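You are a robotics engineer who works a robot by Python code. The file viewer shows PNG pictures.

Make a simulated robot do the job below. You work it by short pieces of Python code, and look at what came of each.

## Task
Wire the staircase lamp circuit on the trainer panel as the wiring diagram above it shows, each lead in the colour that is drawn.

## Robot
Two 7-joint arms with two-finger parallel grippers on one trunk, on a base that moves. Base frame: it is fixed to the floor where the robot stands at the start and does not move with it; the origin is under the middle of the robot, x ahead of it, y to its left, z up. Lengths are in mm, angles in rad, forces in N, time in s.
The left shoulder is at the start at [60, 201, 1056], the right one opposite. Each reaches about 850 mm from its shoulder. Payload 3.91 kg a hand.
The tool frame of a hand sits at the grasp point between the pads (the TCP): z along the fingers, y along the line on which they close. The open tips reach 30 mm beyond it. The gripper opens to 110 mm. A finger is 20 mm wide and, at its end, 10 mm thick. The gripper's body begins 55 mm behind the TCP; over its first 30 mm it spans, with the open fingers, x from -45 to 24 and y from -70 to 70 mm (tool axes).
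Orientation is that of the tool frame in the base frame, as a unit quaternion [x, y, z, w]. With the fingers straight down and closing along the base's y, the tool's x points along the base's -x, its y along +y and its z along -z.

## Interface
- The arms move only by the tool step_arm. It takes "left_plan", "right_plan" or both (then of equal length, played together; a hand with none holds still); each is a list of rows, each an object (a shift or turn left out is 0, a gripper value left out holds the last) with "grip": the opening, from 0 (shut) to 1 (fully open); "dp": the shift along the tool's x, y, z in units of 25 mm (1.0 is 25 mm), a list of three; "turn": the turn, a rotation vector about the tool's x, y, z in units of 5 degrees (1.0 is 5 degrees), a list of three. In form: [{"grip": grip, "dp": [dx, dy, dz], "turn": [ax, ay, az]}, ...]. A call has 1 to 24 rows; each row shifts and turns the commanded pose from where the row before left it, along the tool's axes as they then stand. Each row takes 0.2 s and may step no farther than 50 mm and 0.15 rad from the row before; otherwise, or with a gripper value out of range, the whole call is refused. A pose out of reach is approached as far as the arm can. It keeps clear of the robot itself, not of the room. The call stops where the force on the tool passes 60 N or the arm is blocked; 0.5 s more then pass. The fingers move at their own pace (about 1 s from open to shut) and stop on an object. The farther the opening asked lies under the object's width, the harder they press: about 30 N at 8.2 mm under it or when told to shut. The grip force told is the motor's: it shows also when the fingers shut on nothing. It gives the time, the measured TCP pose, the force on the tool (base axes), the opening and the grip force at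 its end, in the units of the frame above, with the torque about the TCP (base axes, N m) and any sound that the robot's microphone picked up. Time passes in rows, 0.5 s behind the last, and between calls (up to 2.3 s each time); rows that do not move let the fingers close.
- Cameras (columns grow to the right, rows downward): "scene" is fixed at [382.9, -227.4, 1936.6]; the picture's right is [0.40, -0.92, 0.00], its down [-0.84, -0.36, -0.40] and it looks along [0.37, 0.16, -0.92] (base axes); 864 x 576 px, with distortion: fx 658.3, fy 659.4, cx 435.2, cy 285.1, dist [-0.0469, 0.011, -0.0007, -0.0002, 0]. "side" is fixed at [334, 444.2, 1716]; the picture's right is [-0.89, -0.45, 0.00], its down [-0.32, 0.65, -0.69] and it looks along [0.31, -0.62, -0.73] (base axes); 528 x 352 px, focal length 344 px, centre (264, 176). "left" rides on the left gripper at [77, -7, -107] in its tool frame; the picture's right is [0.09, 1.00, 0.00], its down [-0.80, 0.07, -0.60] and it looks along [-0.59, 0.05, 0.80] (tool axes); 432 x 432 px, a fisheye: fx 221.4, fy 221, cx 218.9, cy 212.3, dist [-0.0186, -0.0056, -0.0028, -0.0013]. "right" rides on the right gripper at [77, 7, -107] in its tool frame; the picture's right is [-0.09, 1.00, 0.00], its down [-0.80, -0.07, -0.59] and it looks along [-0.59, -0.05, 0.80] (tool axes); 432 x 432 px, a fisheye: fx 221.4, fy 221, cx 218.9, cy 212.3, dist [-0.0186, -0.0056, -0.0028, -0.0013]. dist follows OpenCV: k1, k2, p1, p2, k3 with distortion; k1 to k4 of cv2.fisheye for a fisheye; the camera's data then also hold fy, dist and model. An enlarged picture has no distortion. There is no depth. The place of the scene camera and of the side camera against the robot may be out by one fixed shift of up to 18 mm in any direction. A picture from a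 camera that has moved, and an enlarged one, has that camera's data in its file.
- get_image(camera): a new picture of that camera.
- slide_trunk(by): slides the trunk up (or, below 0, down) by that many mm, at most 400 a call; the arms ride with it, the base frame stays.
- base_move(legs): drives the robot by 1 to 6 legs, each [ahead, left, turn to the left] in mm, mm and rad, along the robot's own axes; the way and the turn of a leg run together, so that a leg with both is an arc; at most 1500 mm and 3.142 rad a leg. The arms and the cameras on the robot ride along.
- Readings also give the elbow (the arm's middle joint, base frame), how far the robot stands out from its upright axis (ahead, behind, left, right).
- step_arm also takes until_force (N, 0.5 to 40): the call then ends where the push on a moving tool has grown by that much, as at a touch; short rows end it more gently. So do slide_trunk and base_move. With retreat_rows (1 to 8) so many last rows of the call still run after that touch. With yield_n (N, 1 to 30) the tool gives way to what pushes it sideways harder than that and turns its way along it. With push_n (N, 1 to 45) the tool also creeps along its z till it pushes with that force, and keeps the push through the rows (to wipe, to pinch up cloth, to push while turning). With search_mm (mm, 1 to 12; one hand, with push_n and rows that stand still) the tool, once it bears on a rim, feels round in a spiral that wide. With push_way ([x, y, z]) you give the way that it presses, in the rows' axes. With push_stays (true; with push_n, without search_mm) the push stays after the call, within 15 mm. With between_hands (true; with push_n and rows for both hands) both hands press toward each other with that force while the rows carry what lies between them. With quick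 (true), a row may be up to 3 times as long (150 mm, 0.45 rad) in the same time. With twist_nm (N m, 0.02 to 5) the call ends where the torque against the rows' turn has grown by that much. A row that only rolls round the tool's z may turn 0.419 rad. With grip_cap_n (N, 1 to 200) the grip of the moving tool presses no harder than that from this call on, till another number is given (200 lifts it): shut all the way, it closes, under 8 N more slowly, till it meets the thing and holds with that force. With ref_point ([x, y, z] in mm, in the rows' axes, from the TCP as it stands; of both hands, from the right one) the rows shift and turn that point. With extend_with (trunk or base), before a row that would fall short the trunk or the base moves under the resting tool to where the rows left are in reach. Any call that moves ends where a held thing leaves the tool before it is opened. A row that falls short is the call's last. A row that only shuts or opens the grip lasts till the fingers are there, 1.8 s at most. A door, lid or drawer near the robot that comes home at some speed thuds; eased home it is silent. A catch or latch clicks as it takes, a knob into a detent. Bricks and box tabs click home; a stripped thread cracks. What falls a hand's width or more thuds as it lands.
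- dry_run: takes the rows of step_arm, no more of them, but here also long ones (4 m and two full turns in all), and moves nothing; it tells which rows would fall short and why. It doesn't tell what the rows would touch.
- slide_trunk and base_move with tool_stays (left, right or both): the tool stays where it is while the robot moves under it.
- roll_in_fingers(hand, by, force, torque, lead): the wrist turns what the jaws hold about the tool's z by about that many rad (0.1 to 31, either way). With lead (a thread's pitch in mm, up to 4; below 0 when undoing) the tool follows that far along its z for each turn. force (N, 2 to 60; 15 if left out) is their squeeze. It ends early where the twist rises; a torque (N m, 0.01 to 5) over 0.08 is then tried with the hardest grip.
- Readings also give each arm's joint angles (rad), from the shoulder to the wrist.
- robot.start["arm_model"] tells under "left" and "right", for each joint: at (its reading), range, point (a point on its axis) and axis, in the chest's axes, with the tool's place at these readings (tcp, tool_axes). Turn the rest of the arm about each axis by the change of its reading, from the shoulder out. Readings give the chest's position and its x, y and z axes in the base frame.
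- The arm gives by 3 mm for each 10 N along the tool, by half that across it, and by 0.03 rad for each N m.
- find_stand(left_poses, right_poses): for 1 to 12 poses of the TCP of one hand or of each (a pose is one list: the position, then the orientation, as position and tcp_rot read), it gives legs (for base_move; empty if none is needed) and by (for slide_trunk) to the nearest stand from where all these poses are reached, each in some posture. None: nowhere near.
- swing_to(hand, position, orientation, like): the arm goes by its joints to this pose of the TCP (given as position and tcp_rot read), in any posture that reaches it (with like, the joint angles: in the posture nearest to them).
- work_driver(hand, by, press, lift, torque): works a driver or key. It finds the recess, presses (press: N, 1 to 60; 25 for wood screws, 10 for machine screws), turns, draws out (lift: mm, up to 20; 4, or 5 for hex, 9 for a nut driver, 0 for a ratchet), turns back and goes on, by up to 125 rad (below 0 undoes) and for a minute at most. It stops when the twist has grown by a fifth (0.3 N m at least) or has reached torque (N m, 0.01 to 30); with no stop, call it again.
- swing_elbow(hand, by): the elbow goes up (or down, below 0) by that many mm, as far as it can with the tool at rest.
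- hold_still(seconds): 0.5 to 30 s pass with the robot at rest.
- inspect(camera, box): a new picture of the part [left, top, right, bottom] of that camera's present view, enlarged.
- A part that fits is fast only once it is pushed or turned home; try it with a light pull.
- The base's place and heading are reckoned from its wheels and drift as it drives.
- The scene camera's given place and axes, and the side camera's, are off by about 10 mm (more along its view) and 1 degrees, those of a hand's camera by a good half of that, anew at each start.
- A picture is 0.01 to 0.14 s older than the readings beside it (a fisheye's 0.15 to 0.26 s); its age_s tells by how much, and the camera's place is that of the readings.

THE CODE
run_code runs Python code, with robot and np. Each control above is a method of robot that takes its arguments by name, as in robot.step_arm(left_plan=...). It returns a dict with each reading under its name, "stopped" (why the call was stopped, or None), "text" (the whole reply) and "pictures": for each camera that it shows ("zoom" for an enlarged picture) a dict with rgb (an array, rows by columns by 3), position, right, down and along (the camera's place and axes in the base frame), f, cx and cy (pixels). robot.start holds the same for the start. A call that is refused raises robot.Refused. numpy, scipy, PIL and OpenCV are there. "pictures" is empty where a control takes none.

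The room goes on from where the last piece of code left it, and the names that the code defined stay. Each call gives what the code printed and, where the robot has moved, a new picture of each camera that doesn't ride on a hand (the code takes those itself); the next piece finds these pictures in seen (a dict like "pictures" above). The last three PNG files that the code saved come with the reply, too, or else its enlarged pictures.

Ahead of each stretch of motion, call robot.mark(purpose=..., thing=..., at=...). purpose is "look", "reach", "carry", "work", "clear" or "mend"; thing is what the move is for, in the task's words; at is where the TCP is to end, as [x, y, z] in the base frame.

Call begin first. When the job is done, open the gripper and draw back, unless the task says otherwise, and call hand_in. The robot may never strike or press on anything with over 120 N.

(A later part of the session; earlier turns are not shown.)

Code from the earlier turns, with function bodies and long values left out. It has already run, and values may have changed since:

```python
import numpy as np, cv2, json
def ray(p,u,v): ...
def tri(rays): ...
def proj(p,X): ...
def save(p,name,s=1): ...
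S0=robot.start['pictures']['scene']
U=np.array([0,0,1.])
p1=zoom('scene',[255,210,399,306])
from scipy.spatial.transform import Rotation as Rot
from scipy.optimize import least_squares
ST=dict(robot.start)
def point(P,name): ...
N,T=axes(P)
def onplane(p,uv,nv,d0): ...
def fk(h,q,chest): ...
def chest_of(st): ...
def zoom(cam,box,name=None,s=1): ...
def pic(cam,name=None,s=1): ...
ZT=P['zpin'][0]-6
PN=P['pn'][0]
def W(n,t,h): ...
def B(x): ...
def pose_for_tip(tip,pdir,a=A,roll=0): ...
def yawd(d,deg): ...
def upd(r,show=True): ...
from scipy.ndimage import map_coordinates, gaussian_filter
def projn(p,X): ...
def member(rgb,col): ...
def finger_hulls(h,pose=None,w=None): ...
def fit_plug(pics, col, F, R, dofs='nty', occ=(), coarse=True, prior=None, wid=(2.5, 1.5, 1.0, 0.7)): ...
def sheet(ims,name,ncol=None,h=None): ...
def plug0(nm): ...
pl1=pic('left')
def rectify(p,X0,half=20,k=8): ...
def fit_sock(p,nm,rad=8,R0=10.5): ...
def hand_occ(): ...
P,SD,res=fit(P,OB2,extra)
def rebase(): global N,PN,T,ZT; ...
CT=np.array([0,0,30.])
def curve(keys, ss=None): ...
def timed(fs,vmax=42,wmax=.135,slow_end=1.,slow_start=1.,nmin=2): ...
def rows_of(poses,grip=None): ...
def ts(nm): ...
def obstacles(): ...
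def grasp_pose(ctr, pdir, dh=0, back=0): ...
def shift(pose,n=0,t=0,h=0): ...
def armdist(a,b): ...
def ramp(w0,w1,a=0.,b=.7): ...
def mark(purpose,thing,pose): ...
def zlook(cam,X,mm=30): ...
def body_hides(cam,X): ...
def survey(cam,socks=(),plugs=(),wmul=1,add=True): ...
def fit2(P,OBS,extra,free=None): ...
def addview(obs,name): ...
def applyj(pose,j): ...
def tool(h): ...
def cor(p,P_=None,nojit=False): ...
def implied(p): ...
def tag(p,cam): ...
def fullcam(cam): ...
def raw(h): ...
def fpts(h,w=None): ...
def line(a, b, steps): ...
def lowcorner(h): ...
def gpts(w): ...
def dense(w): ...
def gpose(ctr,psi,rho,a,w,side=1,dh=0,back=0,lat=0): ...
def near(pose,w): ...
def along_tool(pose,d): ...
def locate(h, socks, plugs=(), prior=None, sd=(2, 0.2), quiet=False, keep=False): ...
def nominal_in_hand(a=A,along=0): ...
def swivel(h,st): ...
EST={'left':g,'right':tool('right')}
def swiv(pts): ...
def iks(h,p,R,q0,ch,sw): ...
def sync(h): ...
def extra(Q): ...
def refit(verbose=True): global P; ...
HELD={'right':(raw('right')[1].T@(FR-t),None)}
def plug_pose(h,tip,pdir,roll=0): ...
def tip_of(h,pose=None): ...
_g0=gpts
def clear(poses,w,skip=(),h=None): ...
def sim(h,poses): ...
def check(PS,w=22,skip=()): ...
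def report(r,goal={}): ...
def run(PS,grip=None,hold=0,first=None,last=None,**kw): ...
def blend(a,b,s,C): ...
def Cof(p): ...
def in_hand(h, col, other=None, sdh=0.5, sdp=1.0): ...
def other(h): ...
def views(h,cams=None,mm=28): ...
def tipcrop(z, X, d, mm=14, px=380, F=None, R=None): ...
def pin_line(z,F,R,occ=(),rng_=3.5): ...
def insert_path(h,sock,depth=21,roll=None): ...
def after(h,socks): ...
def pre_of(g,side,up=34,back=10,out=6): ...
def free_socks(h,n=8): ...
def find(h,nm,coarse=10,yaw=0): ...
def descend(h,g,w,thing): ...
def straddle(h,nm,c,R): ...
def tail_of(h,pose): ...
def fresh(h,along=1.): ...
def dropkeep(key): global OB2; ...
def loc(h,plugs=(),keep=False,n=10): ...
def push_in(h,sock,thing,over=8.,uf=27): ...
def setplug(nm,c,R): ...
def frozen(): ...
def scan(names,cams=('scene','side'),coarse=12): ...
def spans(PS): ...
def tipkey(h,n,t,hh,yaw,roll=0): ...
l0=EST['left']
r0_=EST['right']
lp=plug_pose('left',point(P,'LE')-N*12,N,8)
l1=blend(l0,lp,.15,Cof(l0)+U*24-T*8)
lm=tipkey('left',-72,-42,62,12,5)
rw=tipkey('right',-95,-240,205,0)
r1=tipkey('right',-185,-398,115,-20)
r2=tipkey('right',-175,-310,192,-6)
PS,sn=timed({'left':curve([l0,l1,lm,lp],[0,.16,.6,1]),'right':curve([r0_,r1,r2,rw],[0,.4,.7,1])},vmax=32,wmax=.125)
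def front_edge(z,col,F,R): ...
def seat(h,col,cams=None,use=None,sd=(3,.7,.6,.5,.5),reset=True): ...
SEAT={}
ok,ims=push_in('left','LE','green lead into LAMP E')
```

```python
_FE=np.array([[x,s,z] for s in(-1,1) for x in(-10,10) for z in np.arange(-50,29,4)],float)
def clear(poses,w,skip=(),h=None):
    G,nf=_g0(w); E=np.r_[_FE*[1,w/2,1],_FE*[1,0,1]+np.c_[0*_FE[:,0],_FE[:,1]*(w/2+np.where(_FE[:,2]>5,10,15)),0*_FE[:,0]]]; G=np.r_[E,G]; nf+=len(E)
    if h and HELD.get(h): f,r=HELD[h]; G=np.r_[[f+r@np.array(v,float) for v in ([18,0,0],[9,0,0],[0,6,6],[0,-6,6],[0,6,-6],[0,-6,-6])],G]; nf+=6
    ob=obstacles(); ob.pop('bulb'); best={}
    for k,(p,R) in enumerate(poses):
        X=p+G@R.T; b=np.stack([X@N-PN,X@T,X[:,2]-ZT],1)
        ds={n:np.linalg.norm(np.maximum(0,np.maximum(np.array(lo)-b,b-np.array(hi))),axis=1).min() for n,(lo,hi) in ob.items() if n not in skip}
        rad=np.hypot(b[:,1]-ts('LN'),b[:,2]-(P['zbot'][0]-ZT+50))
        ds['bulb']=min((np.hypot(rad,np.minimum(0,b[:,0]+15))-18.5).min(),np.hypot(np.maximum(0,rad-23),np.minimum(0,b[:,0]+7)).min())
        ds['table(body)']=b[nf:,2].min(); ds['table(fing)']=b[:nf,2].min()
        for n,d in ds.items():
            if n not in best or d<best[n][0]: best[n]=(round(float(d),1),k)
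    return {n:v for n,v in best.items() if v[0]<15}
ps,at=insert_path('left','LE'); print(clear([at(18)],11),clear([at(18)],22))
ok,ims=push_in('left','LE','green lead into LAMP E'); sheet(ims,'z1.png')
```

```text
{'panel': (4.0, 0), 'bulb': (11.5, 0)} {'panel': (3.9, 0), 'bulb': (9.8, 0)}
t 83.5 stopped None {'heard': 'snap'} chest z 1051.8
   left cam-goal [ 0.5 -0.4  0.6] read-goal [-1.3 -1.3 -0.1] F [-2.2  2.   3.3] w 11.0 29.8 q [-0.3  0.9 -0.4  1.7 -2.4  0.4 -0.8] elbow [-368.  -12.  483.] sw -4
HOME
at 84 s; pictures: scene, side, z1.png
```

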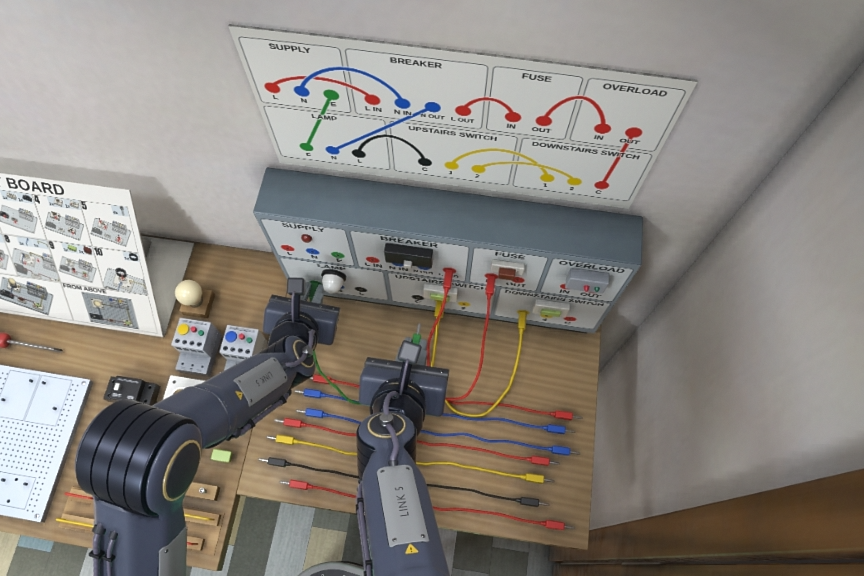

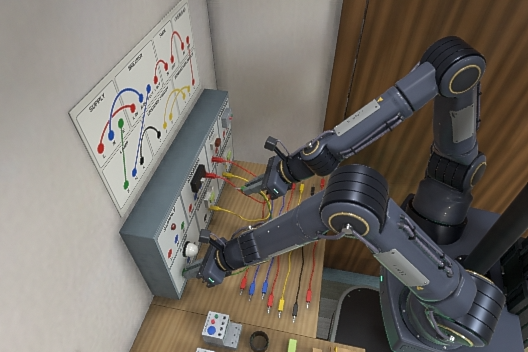

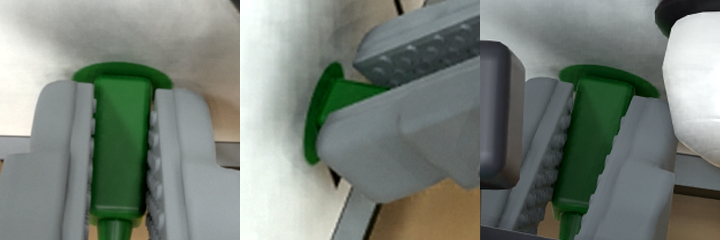

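```python
HELD['left']=None
a=EST['left']; lw=pose_for_tip(W(-110,75,125),yawd(N,18)); l1=along_tool(a,-36); l2=blend(a,lw,.5,W(-95,5,125))
r0_=EST['right']; rp=plug_pose('right',point(P,'SE')-N*12,N); rm=blend(r0_,rp,.6,W(-72,-135,207))
PS,sn=timed({'left':curve([a,l1,l2,lw],[0,.28,.62,1]),'right':curve([r0_,r0_,rm,rp],[0,.15,.7,1])},vmax=32,wmax=.12)
if check(PS,skip=('plugLE',)):
    mark('carry','green lead into SUPPLY E',rp); r=run(PS,first={'left':22},hold=2)
    loc('right'); loc('left'); ims=seat('right','green'); print(B(point(P,'SE')))
    sheet(ims+[pic('left')['rgb']],'z1.png',5,260)
```

```text
rows 9 arms apart 115 at 6 R elbow t -331
   left {'panel': (4.4, 0), 'bulb': (8.6, 1)} ikerr 0.0 q end [-0.4  0.5 -0.6  2.2 -2.5  0.5 -0.5] min J4 J5 J6 J7 [ 1.71 -2.47  0.36 -0.81]
   right {'panel': (12.0, 9)} ikerr 0.0 q end [-0.9  1.1 -0.3  1.2 -0.9  0.6 -1.9] min J4 J5 J6 J7 [ 1.17 -1.38  0.31 -1.91]
at 84 s; pictures: scene, side
```

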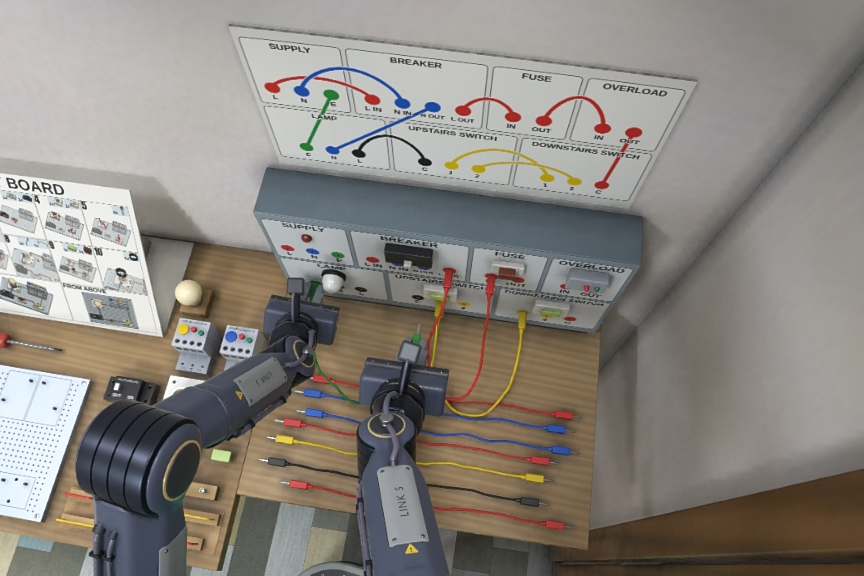

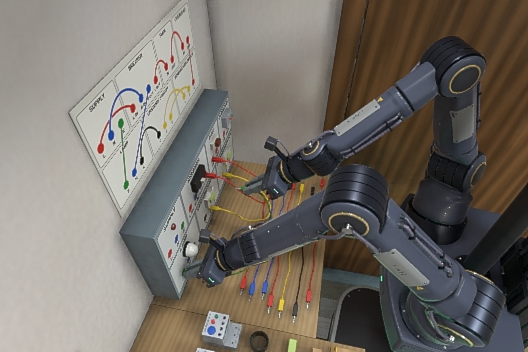

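```python
x,e=tri([ray(cor(p1 if False else tag(dict(S0),'scene')),188,293),ray(cor(pl1),*(np.array([552,24])*0+proj(cor(pl1),W(-30,160,70))))]) if False else (None,None)
for hh in (60,90): print('spare bulb',B(onplane(S0,(188,293),U,ZT+hh)))
lw=pose_for_tip(W(-115,125,135),yawd(N,22)); l2=blend(a,lw,.5,W(-100,25,130))
PS,sn=timed({'left':curve([a,l1,l2,lw,lw],[0,.2,.48,.85,1]),'right':curve([r0_,r0_,rm,rp],[0,.3,.75,1])},vmax=36,wmax=.12)
if check(PS,skip=('plugLE',)):
    mark('carry','green lead into SUPPLY E',rp); r=run(PS,first={'left':22},hold=2)
    loc('right'); loc('left'); ims=seat('right','green'); print(B(point(P,'SE')))
    sheet(ims+[pic('left')['rgb']],'z1.png',5,260)
```

```text
spare bulb [-46.62 183.46  60.  ]
spare bulb [-57.01 169.57  90.  ]
rows 10 arms apart 149 at 2 R elbow t -331
   left {'panel': (4.4, 0), 'bulb': (8.8, 1)} ikerr 0.0 q end [-0.3  0.4 -0.7  2.2 -2.5  0.4 -0.5] min J4 J5 J6 J7 [ 1.71 -2.49  0.36 -0.81]
   right {'panel': (12.0, 10)} ikerr 0.0 q end [-0.9  1.1 -0.3  1.2 -0.9  0.6 -1.9] min J4 J5 J6 J7 [ 1.17 -1.38  0.31 -1.91]
t 87.6 stopped None {'left_mean force': [0.02, -0.18, 0.06], 'right_mean force': [0.37, 0.1, -0.17]} chest z 1052.1
   left cam-goal [ 1.2 -0.7 -1.4] read-goal [-0.8 -0.  -0.6] F [0.  0.  0.2] w 21.8 0.0 q [-0.2  0.4 -0.4  2.2 -2.4  0.5 -0.7] elbow [-477.   72.  554.] sw -10
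   right cam-goal [-1.3 -1.6  0.1] read-goal [ 0.4 -1.9 -0.5] F [-0.2 -0.  -0.5] w 10.6 29.8 q [-0.8  1.1 -0.2  1.2 -1.   0.6 -1.8] elbow [-452. -274.  487.] sw 5
right sees ['SE', 'SN', 'BLI', 'SL', 'BNI', 'BNO', 'UC'] corr [ 0.82  1.8  -0.99] [ 0.04 -0.01  0.1 ] sd [0.16 0.19 0.21] res 0.3
left sees ['SL', 'LN', 'LL'] corr [-0.63  0.09  0.64] [ 0.   -0.01 -0.01] sd [0.65 0.39 0.28] res 0.3
right [('right', [-0.0, 0.0], 0.78), ('side', [-0.55, -0.1], 0.7), ('scene', [-0.95, 0.0], 0.8)]
  seat [ 1.64 -0.07 -0.21] rot [-0.  -0.1 -0. ] res 3.2 tip at [-12.63 -96.15 204.29]
[  0.   -96.13 204.78]
at 88 s; pictures: scene, side, z1.png
```

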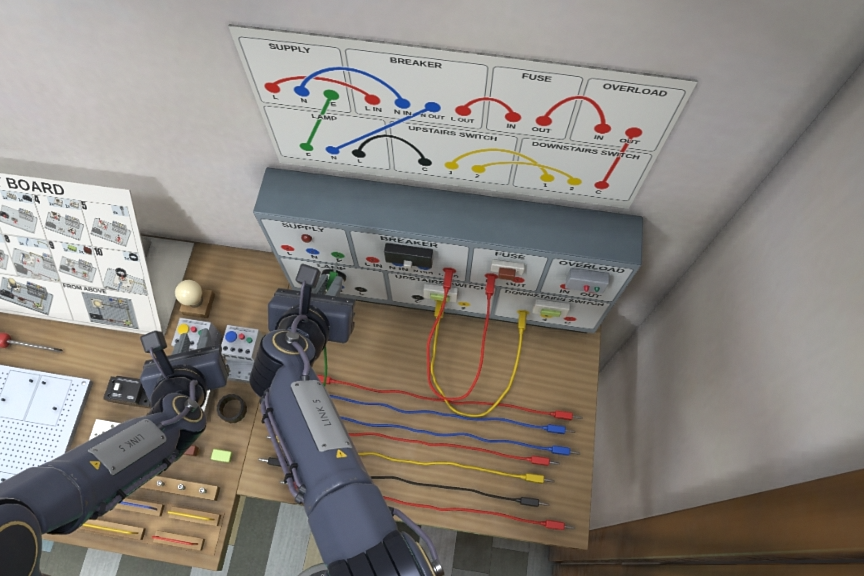

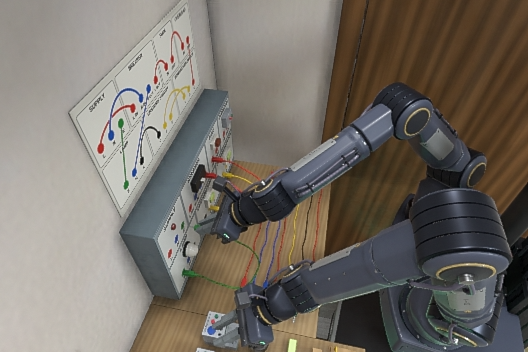

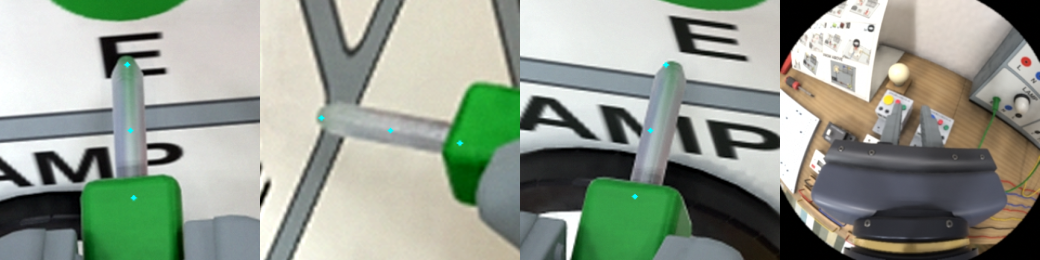

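```python
r=upd(robot.hold_still(seconds=.5))
for h in EST: sync(h)
loc('right'); ims=seat('right','green'); print(B(point(P,'SE')))
o,_=survey('scene',['SL','SN','SE','BLI']); o,_=survey('side',['SL','SN','SE','BLI'])
sheet(ims,'z1.png',5,200)
```

```text
right sees ['SE', 'SN', 'BLI', 'SL', 'BNI', 'BNO', 'UC'] corr [ 0.62 -0.64  0.37] [ 0.08 -0.07 -0.  ] sd [0.16 0.19 0.21] res 0.5
right [('right', [0.05, -0.1], 0.77), ('side', [0.25, -0.1], 0.7), ('scene', [0.3, 0.0], 0.8)]
  seat [ 1.85  0.1  -0.67] rot [-0.   0.  -0.1] res 0.8 tip at [-12.81 -97.37 203.86]
[  0.   -96.13 204.78]
scene SL [-0.06 -0.06] 10.53 120 | scene SN [-0.03 -0.11] 10.54 120 | scene SE [-0.07  0.  ] 10.54 120 | scene BLI [ 0.01 -0.17] 10.54 120 | 
side SL [0.09 0.  ] 10.52 120 | side SN [0.09 0.  ] 10.51 120 | side SE [0.13 0.05] 10.52 120 | side BLI [0.15 0.09] 10.53 120 |
at 88 s; pictures: scene, side, z1.png
```

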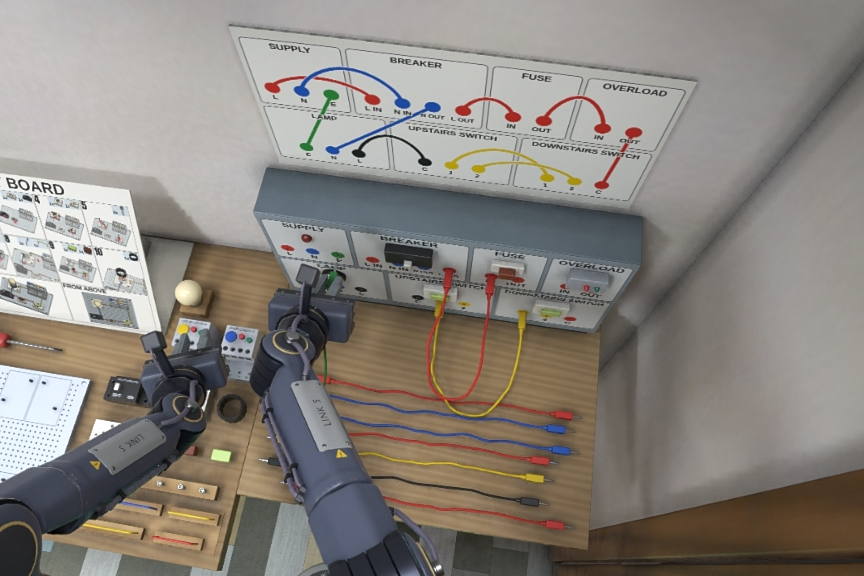

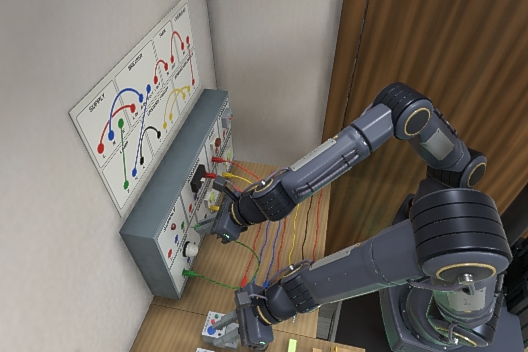

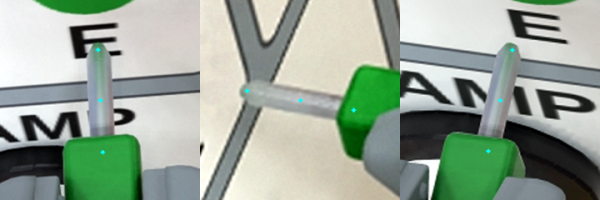

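```python
ok,ims=push_in('right','SE','green lead into SUPPLY E'); sheet(ims,'z1.png')
zoom('side',[150,190,330,310],'z2.png',1.6)
```

```text
t 91.2 stopped None {'heard': 'snap'} chest z 1052.1
   right cam-goal [-0.3  0.8 -0.2] read-goal [ 0.9 -0.8  1. ] F [-6.2 -1.7  0.7] w 10.6 29.5 q [-0.8  1.1 -0.1  1.  -1.   0.7 -2. ] elbow [-432. -277.  462.] sw 8
HOME
at 91 s; pictures: scene, side, z1.png, z2.png
```

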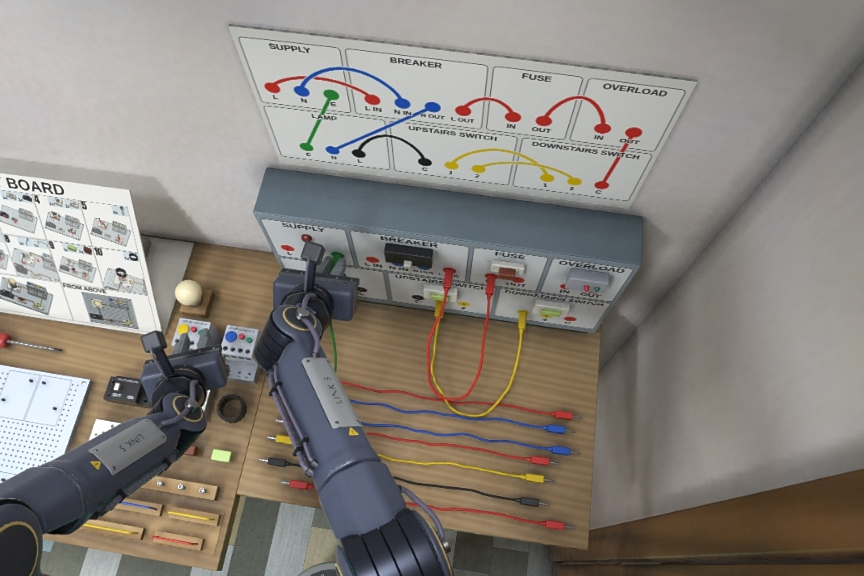

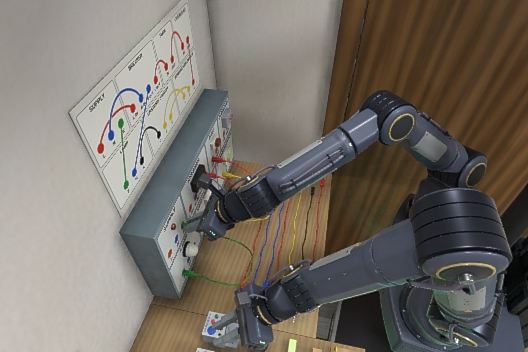

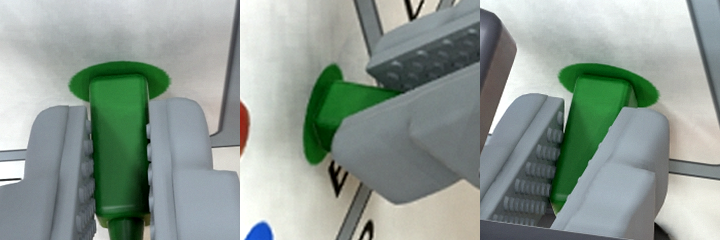

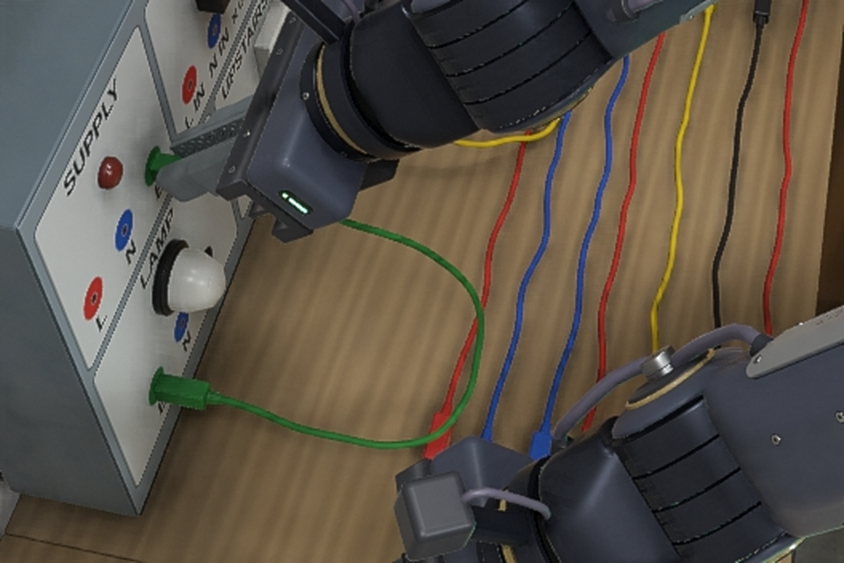

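```python
scan(['R3','R4','R5'],cams=('scene',))
HELD['right']=None
gR=gpose(point(P,'cR3'),8,0,40,22,side=-1); pre=pre_of(gR,-1,out=2); a=EST['right']
r1=along_tool(a,-36); r2=blend(a,pre,.25,W(-135,-260,238)); r3=blend(a,pre,.72,W(-165,-445,125))
PS,sn=timed({'right':curve([a,r1,r2,r3,pre],[0,.13,.42,.78,1])},vmax=42,wmax=.13,slow_end=1.5)
if check(PS,22,skip=('plugSE',)):
    mark('reach','red lead for OVERLOAD OUT to DOWNSTAIRS C, right plug',pre); r=run(PS,first={'right':22},hold=1)
    loc('right',['R5','R6','R7']); c,R,yw,inf,im=find('right','R3')
    za=zoom('scene',[265,245,415,420]); zb=zoom('side',[170,205,290,305])
    sheet([im,pic('right')['rgb']],'z1.png',2,300); save(za,'z2.png'); save(zb,'z3.png',1.6)
```

```text
R3 scene [-150.1 -493.8] moved [ 0.1 -0.3] yaw 1.1 | R4 scene [-175.7 -483.2] moved [-0.4 -0.1] yaw 0.9 | R5 scene [-210.  -493.8] moved [ 0. -0.] yaw 0.6 | 
rows 16 arms apart 174 at 2 R elbow t -376
   right {'panel': (8.4, 0)} ikerr 0.0 q end [-0.4  1.1 -0.2  1.4 -1.2  1.2 -0.8] min J4 J5 J6 J7 [ 1.03 -1.37  0.65 -1.95]
t 97.0 stopped None {} chest z 1052.0
   right cam-goal [ 2.7 -0.1  0.5] read-goal [ 1.7 -1.9  1.5] F [0.5 0.3 0.1] w 21.9 0.2 q [-0.6  1.2 -0.6  1.4 -0.9  1.  -0.9] elbow [-388. -307.  426.] sw -11
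right sees ['DC', 'D2', 'cR5'] corr [-0.74 -0.12  0.48] [-0.02 -0.    0.07] sd [0.34 0.25 0.29] res 0.5
R3 at [-150.4  -493.52] moved [-0.32  0.3 ] yaw 0.7 108 0.26
at 97 s; pictures: scene, side, z1.png, z2.png, z3.png
```

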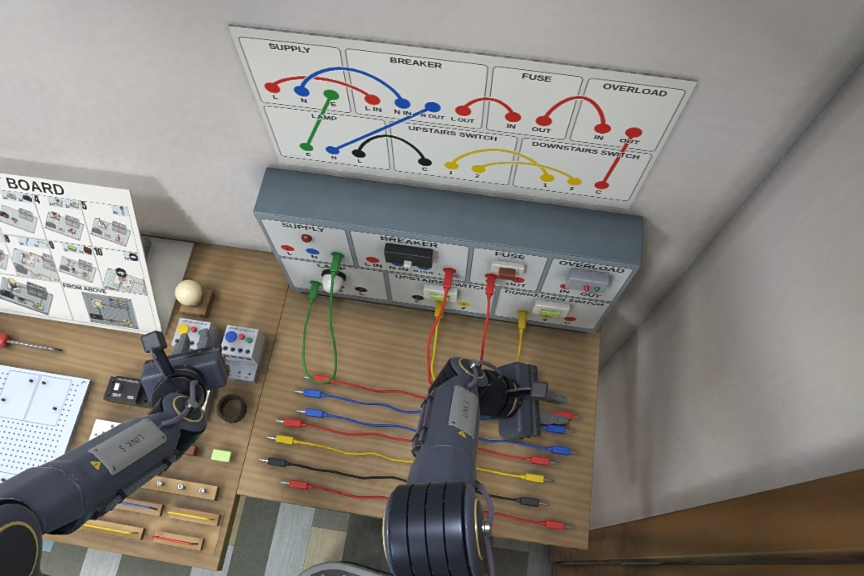

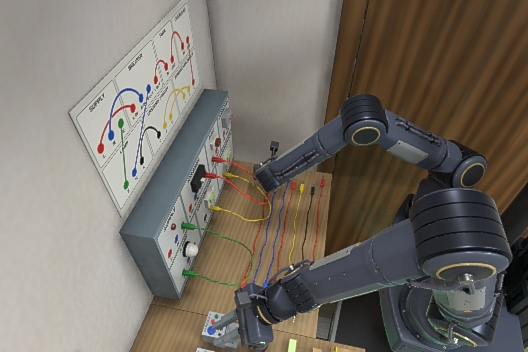

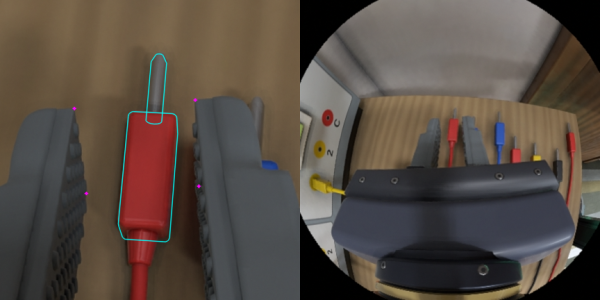

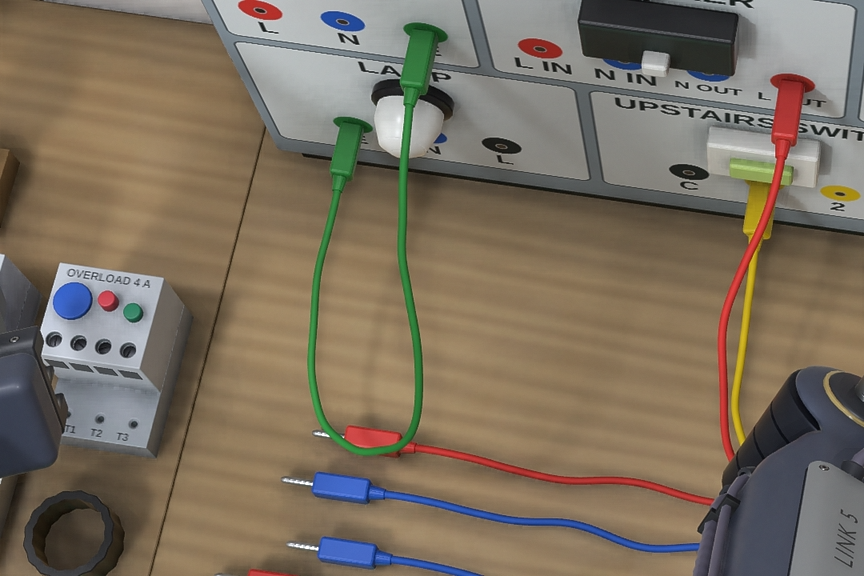

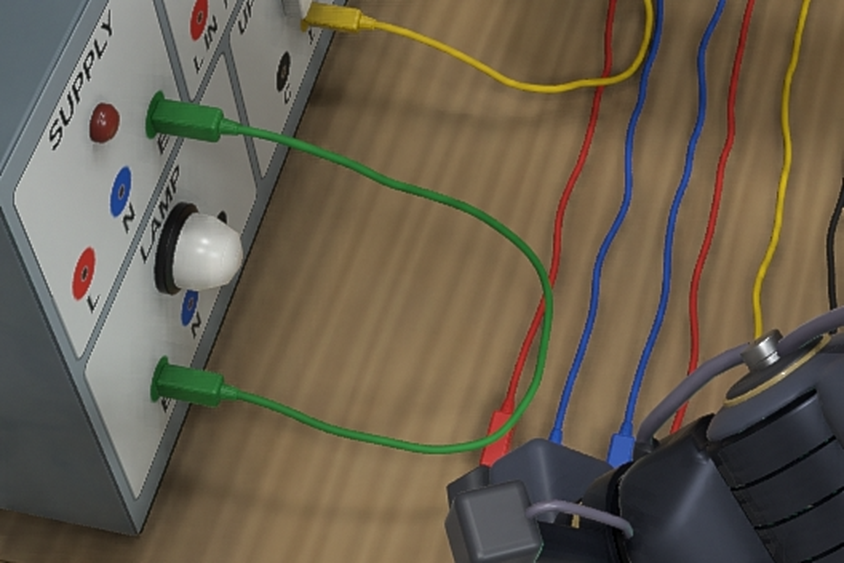

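```python
from scipy.interpolate import splprep, splev
def loop3d(za,pa,zb,pb,sb,start,end,n=9):
    # a smooth curve between the two plug tails that lies on both traced outlines
    def dens(p): 
        tck,_=splprep(np.array(p,float).T,s=0,k=3); return np.array(splev(np.linspace(0,1,600),tck)).T
    A_,B_=dens(pa),(dens(pb)+.5)/sb-.5; ca,cb=cor(za),cor(zb)
    ra=[ray(ca,*q) for q in A_[::6]]; rb=[ray(cb,*q) for q in B_[::6]]
    C=np.array([[abs((o2-o1)@np.cross(d1,d2))/np.linalg.norm(np.cross(d1,d2)) for o2,d2 in rb] for o1,d1 in ra]); D=np.full((101,101),1e9); D[0,0]=0
    for i in range(100):
        for j in range(100): D[i+1,j+1]=C[i,j]+min(D[i,j],D[i,j+1]+.5,D[i+1,j]+.5)
    i=j=100; out=[]
    while i>0 and j>0:
        out.append(B(tri([ra[i-1],rb[j-1]])[0])); k=np.argmin([D[i-1,j-1],D[i-1,j]+.5,D[i,j-1]+.5]); i-=k!=2; j-=k!=1
    return np.array(out[::-1])
GL=loop3d(za,[(409,105),(403,180),(403,250),(416,320),(419,390),(405,438),(365,452),(328,432),(313,385),(316,290),(325,235),(338,190)],zb,[(240,129),(320,153),(390,181),(470,208),(530,252),(548,310),(535,385),(495,436),(430,450),(330,427),(238,393)],1.6,None,None)
print(GL[::7].round())
```

```text
[[ -38.  -96.  205.]
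 [ -58.  -98.  199.]
 [ -79.  -99.  189.]
 [ -97. -102.  177.]
 [-115. -107.  163.]
 [-131. -113.  149.]
 [-149. -115.  133.]
 [-164. -111.  108.]
 [-171.  -98.   83.]
 [-170.  -78.   68.]
 [-160.  -58.   54.]
 [-139.  -46.   49.]
 [-117.  -40.   53.]
 [ -93.  -37.   59.]
 [ -72.  -37.   68.]
 [ -48.  -39.   74.]]
at 97 s; pictures: none, as the robot has not moved
```

```python
g=gpose(c+N*1.2,1,0,40,18,side=-1); r=descend('right',g,18,'red lead for OVERLOAD OUT to DOWNSTAIRS C, right plug')
sheet([straddle('right','R3',c,R),pic('right')['rgb']],'z1.png',2,300)
fresh('right',2); a=EST['right']; hold=tipkey('right',-100,-478,45,-28); up=blend(a,hold,.12,Cof(a)+U*26+T*5)
ch=chest_of(ST); qa=sim('right',[up])[0][0]
def swing_plan(h,qa,goal,sw):
    ch=chest_of(ST); qb=qa.copy(); s0=swiv(fk(h,qa,ch)[2]); x0,R0_,_,_=fk(h,qa,ch)
    for s,p in zip(np.linspace(0,1,8),line((x0,R0_),goal,np.linspace(0,1,8))): qb,e,pts=iks(h,*p,qb,ch,s0+(np.radians(sw)-s0)*s)
    out=[fk(h,qa+(qb-qa)*s,ch) for s in np.linspace(0,1,11)]
    print('q',qa,'->',qb,'err',round(e,1),'elbow',B(pts[3]).round()); print([B(o[0]+o[1]@CT).round().tolist() for o in out[::2]],clear([o[:2] for o in out],22,h=h))
    return qb
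qb=swing_plan('right',qa,hold,24)
```

```text
{'table(fing)': (-4.0, 14)}
t 100.1 stopped stopped in row 13 (right hand): the force on the tool changed by as much as was asked; the commanded pose now lies on the row's line, as far along as the tool got {} chest z 1051.9
   right cam-goal [-1.  -0.6  5.2] read-goal [ 1.  -0.1  5.3] F [-0.3  0.1 -0.4] w 17.9 0.0 q [-0.5  1.3 -0.5  1.3 -0.8  1.1 -0.9] elbow [-366. -317.  391.] sw -11
seen off [-0.78 -1.02] 109 0.2
q [-0.57  1.23 -0.55  1.39 -0.87  0.97 -0.91] -> [-0.04  0.87  0.09  1.9  -2.23  0.82 -0.77] err 0.0 elbow [-413. -492.  460.]
[[-149.0, -491.0, 34.0], [-153.0, -512.0, 26.0], [-151.0, -518.0, 21.0], [-144.0, -511.0, 21.0], [-136.0, -492.0, 29.0], [-129.0, -463.0, 47.0]] {'table(fing)': (10.3, 5)}
at 100 s; pictures: scene, side, z1.png
```

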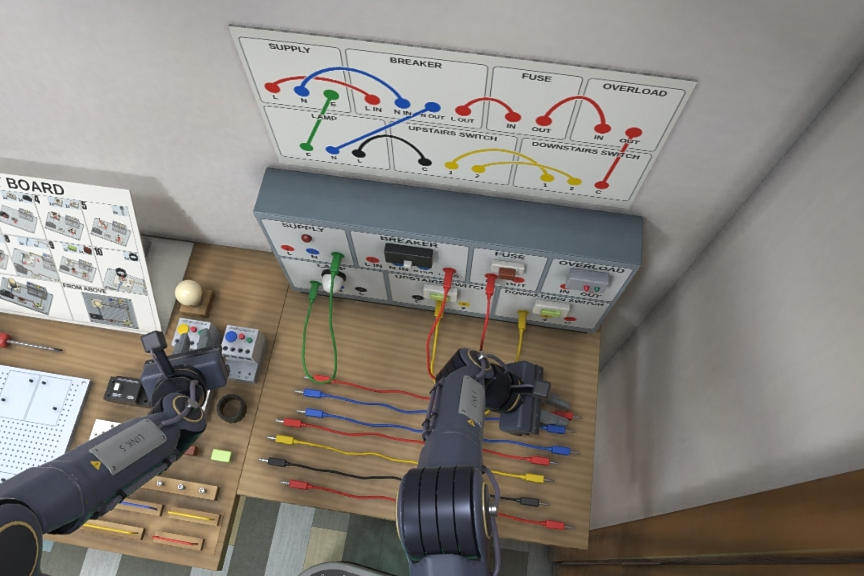

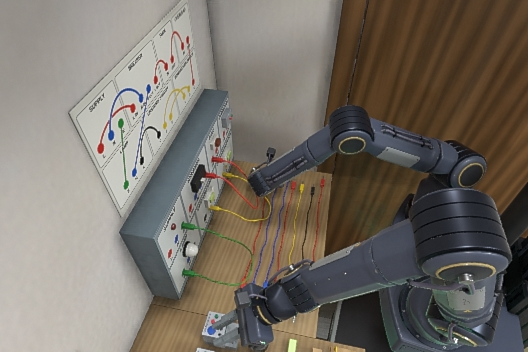

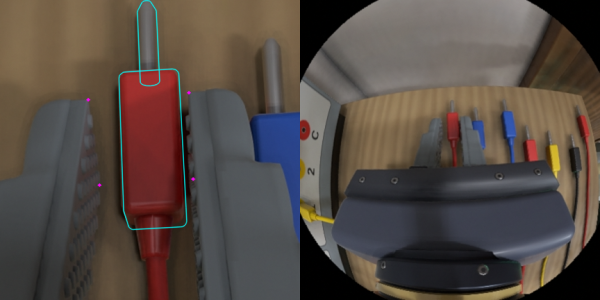

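```python
scan(['L3','L4'],cams=('side','scene'),coarse=4)
gL=gpose(point(P,'cL3')+N*1.2,2,0,40,18); pre=along_tool(gL,-44); l0=EST['left']
hold=tipkey('right',-100,-476,45,-26); up=blend(a,hold,.12,Cof(a)+U*24+T*5)
lA=blend(l0,pre,.25,W(-225,35,110)); lB=blend(l0,pre,.6,W(-240,-75,62)); lC=blend(l0,pre,.92,W(-185,-110,44))
PS,sn=timed({'right':curve([a,up,hold,hold],[0,.14,.55,1]),'left':curve([l0,lA,lB,lC,pre],[0,.33,.63,.85,1])},vmax=36,wmax=.125,slow_end=1.5)
def loopdist(poses,L,w=18):
    G,_=_g0(w); Lw=np.array([W(*b) for b in L]); return [round(np.linalg.norm((p+G@R.T)[:,None]-Lw[None],axis=2).min()) for p,R in poses]
print('to green loop',loopdist(PS['left']+[gL],GL))
if check(PS,18):
    mark('reach','red lead for OVERLOAD OUT to DOWNSTAIRS C, left plug',pre); r=run(PS,{'left':18},first={'right':0},hold=2)
    loc('left',['L5','L6','L7','L8']); c,R,yw,inf,im=find('left','L3',8)
    sheet([im,pic('left')['rgb'],pic('right')['rgb']],'z1.png',3,360)
```

```text
L3 unseen | L4 scene [-176.9  -61.8] moved [0.  0.1] yaw 0.6 | 
to green loop [148, 145, 137, 129, 122, 116, 108, 99, 88, 75, 62, 52, 46, 33, 26, 29, 28, 27, 6]
rows 17 arms apart 114 at 13 R elbow t -338
   right {'table(fing)': (-0.6, 0)} ikerr 0.0 q end [-0.6  1.  -0.6  1.9 -2.5  0.4 -0.1] min J4 J5 J6 J7 [ 1.26 -2.49  0.43 -0.91]
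   left {} ikerr 0.0 q end [-0.5  1.3 -0.2  1.2 -0.9  1.5 -0.6] min J4 J5 J6 J7 [ 1.16 -2.38  0.47 -0.66]
at 100 s; pictures: scene, side, 674_zoom.png, 675_zoom.png, 676_zoom.png
```

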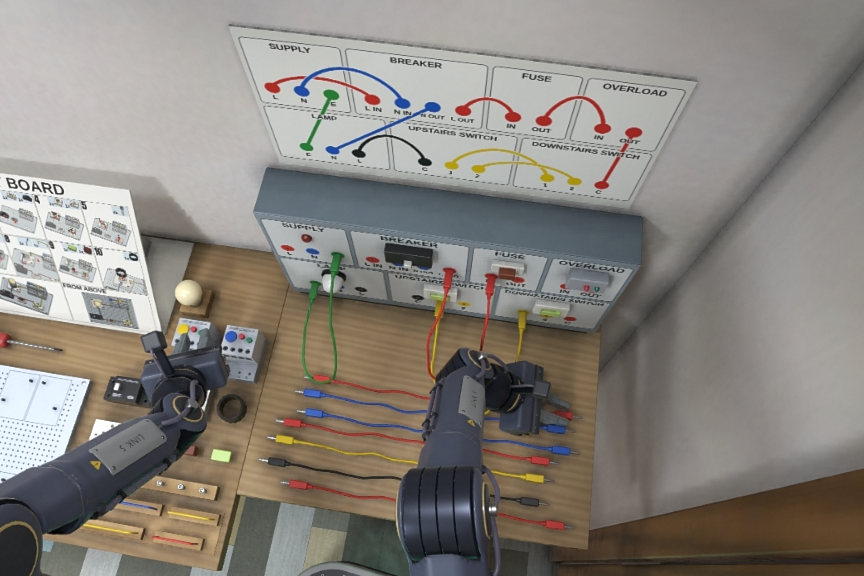

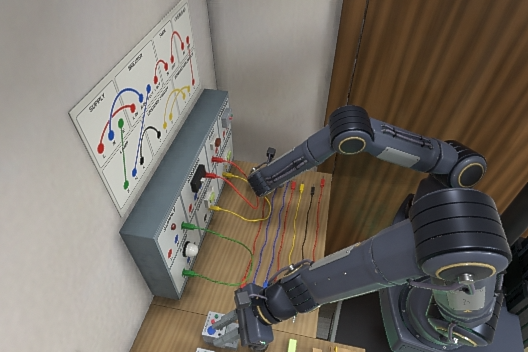

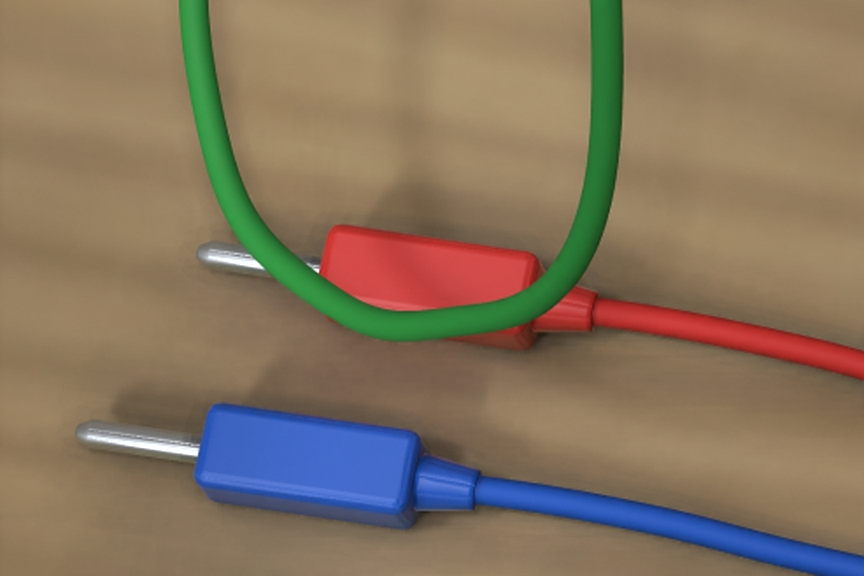

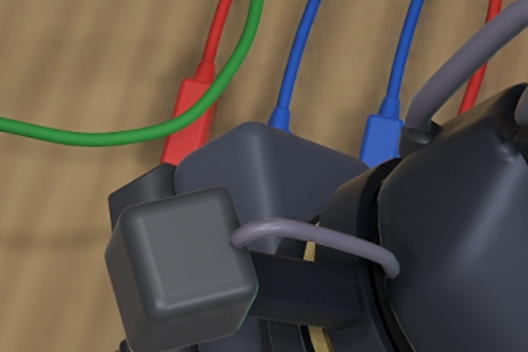

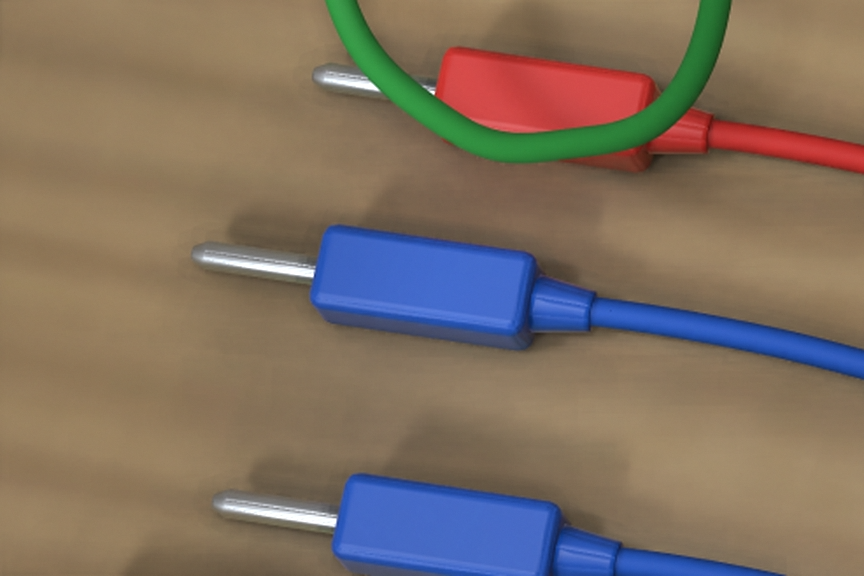

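```python
hold=tipkey('right',-100,-508,45,-24); up=blend(a,hold,.12,Cof(a)+U*24-T*6)
P['cL3']=P['cL3']+[0,-30]
gL=gpose(point(P,'cL3')+N*1.2,3,0,40,18); pre=pre_of(gL,1,up=32,back=16,out=2)
lA=blend(l0,pre,.25,W(-222,35,110)); lB=blend(l0,pre,.68,W(-232,-65,62)); lC=blend(l0,pre,.96,W(-180,-112,44))
PS,sn=timed({'right':curve([a,up,hold,hold],[0,.14,.55,1]),'left':curve([l0,lA,lB,lC,pre],[0,.33,.63,.87,1])},vmax=36,wmax=.125,slow_end=1.5)
print('to green loop',loopdist(PS['left']+[gL],GL)); sheet([seen['side']['rgb'][:20,:20]],'z1.png')
if check(PS,18):
    mark('reach','red lead for OVERLOAD OUT to DOWNSTAIRS C, left plug',pre); r=run(PS,{'left':18},first={'right':0},hold=2)
    loc('left',['L5','L6','L7','L8']); c,R,yw,inf,im=find('left','L3',12)
    sheet([im,pic('left')['rgb'],pic('right')['rgb']],'z1.png',3,360)
```

```text
to green loop [148, 145, 137, 129, 122, 115, 108, 99, 89, 77, 62, 51, 43, 31, 23, 30, 32, 32, 27]
rows 17 arms apart 155 at 14 R elbow t -364
   right {'table(fing)': (-0.6, 0)} ikerr 0.0 q end [-0.5  1.  -0.7  1.9 -2.7  0.4  0. ] min J4 J5 J6 J7 [ 1.26 -2.75  0.43 -0.91]
   left {} ikerr 0.0 q end [-0.5  1.3 -0.1  1.2 -0.9  1.5 -0.6] min J4 J5 J6 J7 [ 1.15 -2.38  0.47 -0.66]
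t 105.3 stopped None {'left_mean force': [0.1, 0.04, 0.12], 'right_mean force': [0.19, 0.06, -0.03]} chest z 1052.2
   right cam-goal [-0.8  0.1  1.1] read-goal [-1.1 -1.9  1.7] F [ 0.5  0.3 -1.4] w 10.8 29.9 q [-0.4  0.9 -0.6  1.9 -2.6  0.5 -0.2] elbow [-421. -393.  485.] sw -5
   left cam-goal [-1.  -1.1  0.1] read-goal [-1.6 -2.8  0.1] F [-0.1  0.  -0.1] w 17.8 0.1 q [-0.5  1.3 -0.1  1.2 -0.9  1.5 -0.6] elbow [-342. -140.  399.] sw -11
left sees ['LL', 'LN', 'UC', 'cL5', 'cL6', 'cL7'] corr [ 0.59 -0.67  0.17] [ 0.05  0.03 -0.1 ] sd [0.21 0.15 0.15] res 0.9
L3 at [-150.6 -105.6] moved [-0.55 -3.13] yaw 4.6 107 0.13
at 105 s; pictures: scene, side, z1.png
```

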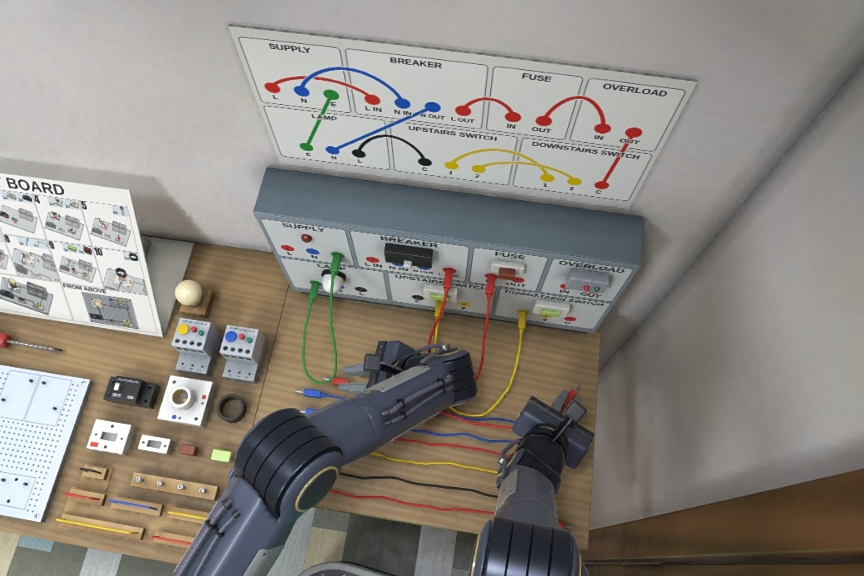

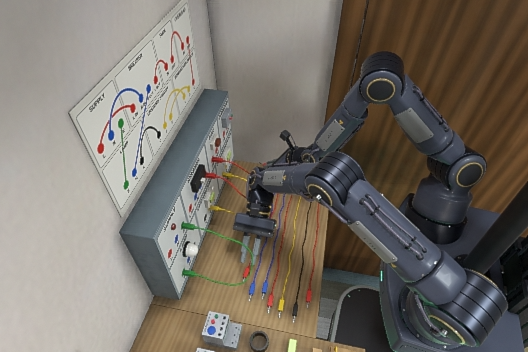

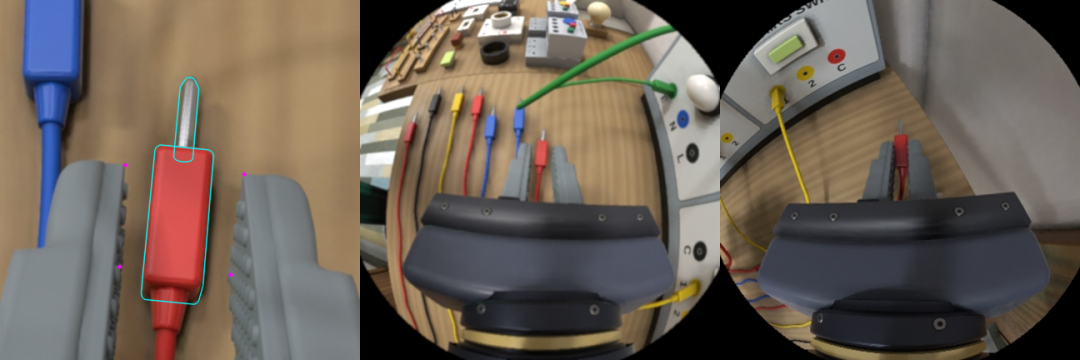

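```python
g=gpose(c+N*.4,4.5,0,40,18,back=1); r=descend('left',g,18,'red lead for OVERLOAD OUT to DOWNSTAIRS C, left plug')
sheet([straddle('left','L3',c,R),pic('left')['rgb']],'z1.png',2,300)
fresh('left',2); seat('right','red',('right','scene')); l0=EST['left']
lw=tipkey('left',-135,-285,238,0,-22); l1=blend(l0,lw,.1,Cof(l0)+U*24-T*10-N*12); l2=tipkey('left',-205,-150,62,48,-5); l3=tipkey('left',-190,-225,185,12,-15)
PS,sn=timed({'left':curve([l0,l1,l2,l3,lw],[0,.12,.4,.76,1])},vmax=34,wmax=.125); print(spans(PS),loopdist(PS['left'],GL)); check(PS)
rp=plug_pose('right',point(P,'DC')-N*22,N,-18); qb=swing_plan('right',np.array(ST['right_joint angles']),rp,21)
```

```text
{'table(fing)': (-4.0, 13)}
t 108.0 stopped stopped in row 11 (left hand): the force on the tool changed by as much as was asked; the commanded pose now lies on the row's line, as far along as the tool got {} chest z 1052.2
   left cam-goal [-1.1  1.7  4.8] read-goal [-0.6 -0.   5.5] F [ 0.8  0.6 -0.1] w 17.8 0.0 q [-0.4  1.3 -0.2  1.2 -0.9  1.4 -0.6] elbow [-333. -138.  383.] sw -10
seen off [-0.25 -0.74] 108 0.22
right [('right', [-0.15, -0.1], 0.67), ('scene', [-0.4, 0.0], 0.76)]
  seat [ 1.7  -0.15 -0.48] rot [-0.  -0.  -0.1] res 0.7 tip at [-100.35 -508.06   45.07]
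[360, 357, 349, 338, 327, 318, 308, 301, 297, 297, 298, 300, 297, 289, 283, 281] [31, 36, 36, 42, 54, 72, 87, 90, 93, 99, 109, 126, 147, 163, 175, 180]
rows 15 arms apart 123 at 5 R elbow t -392
   left {'table(fing)': (-0.6, 0)} ikerr 0.0 q end [-0.8  0.5 -0.2  1.9 -1.6  0.5 -0.9] min J4 J5 J6 J7 [ 1.18 -1.67  0.47 -0.87]
q [-0.44  0.92 -0.56  1.93 -2.63  0.47 -0.16] -> [-0.    0.86  0.02  1.69 -2.39  0.49 -1.31] err 0.0 elbow [-420. -506.  461.]
[[-132.0, -496.0, 49.0], [-118.0, -487.0, 45.0], [-103.0, -480.0, 46.0], [-87.0, -477.0, 51.0], [-70.0, -476.0, 62.0], [-54.0, -480.0, 77.0]] {}
at 108 s; pictures: scene, side, z1.png
```

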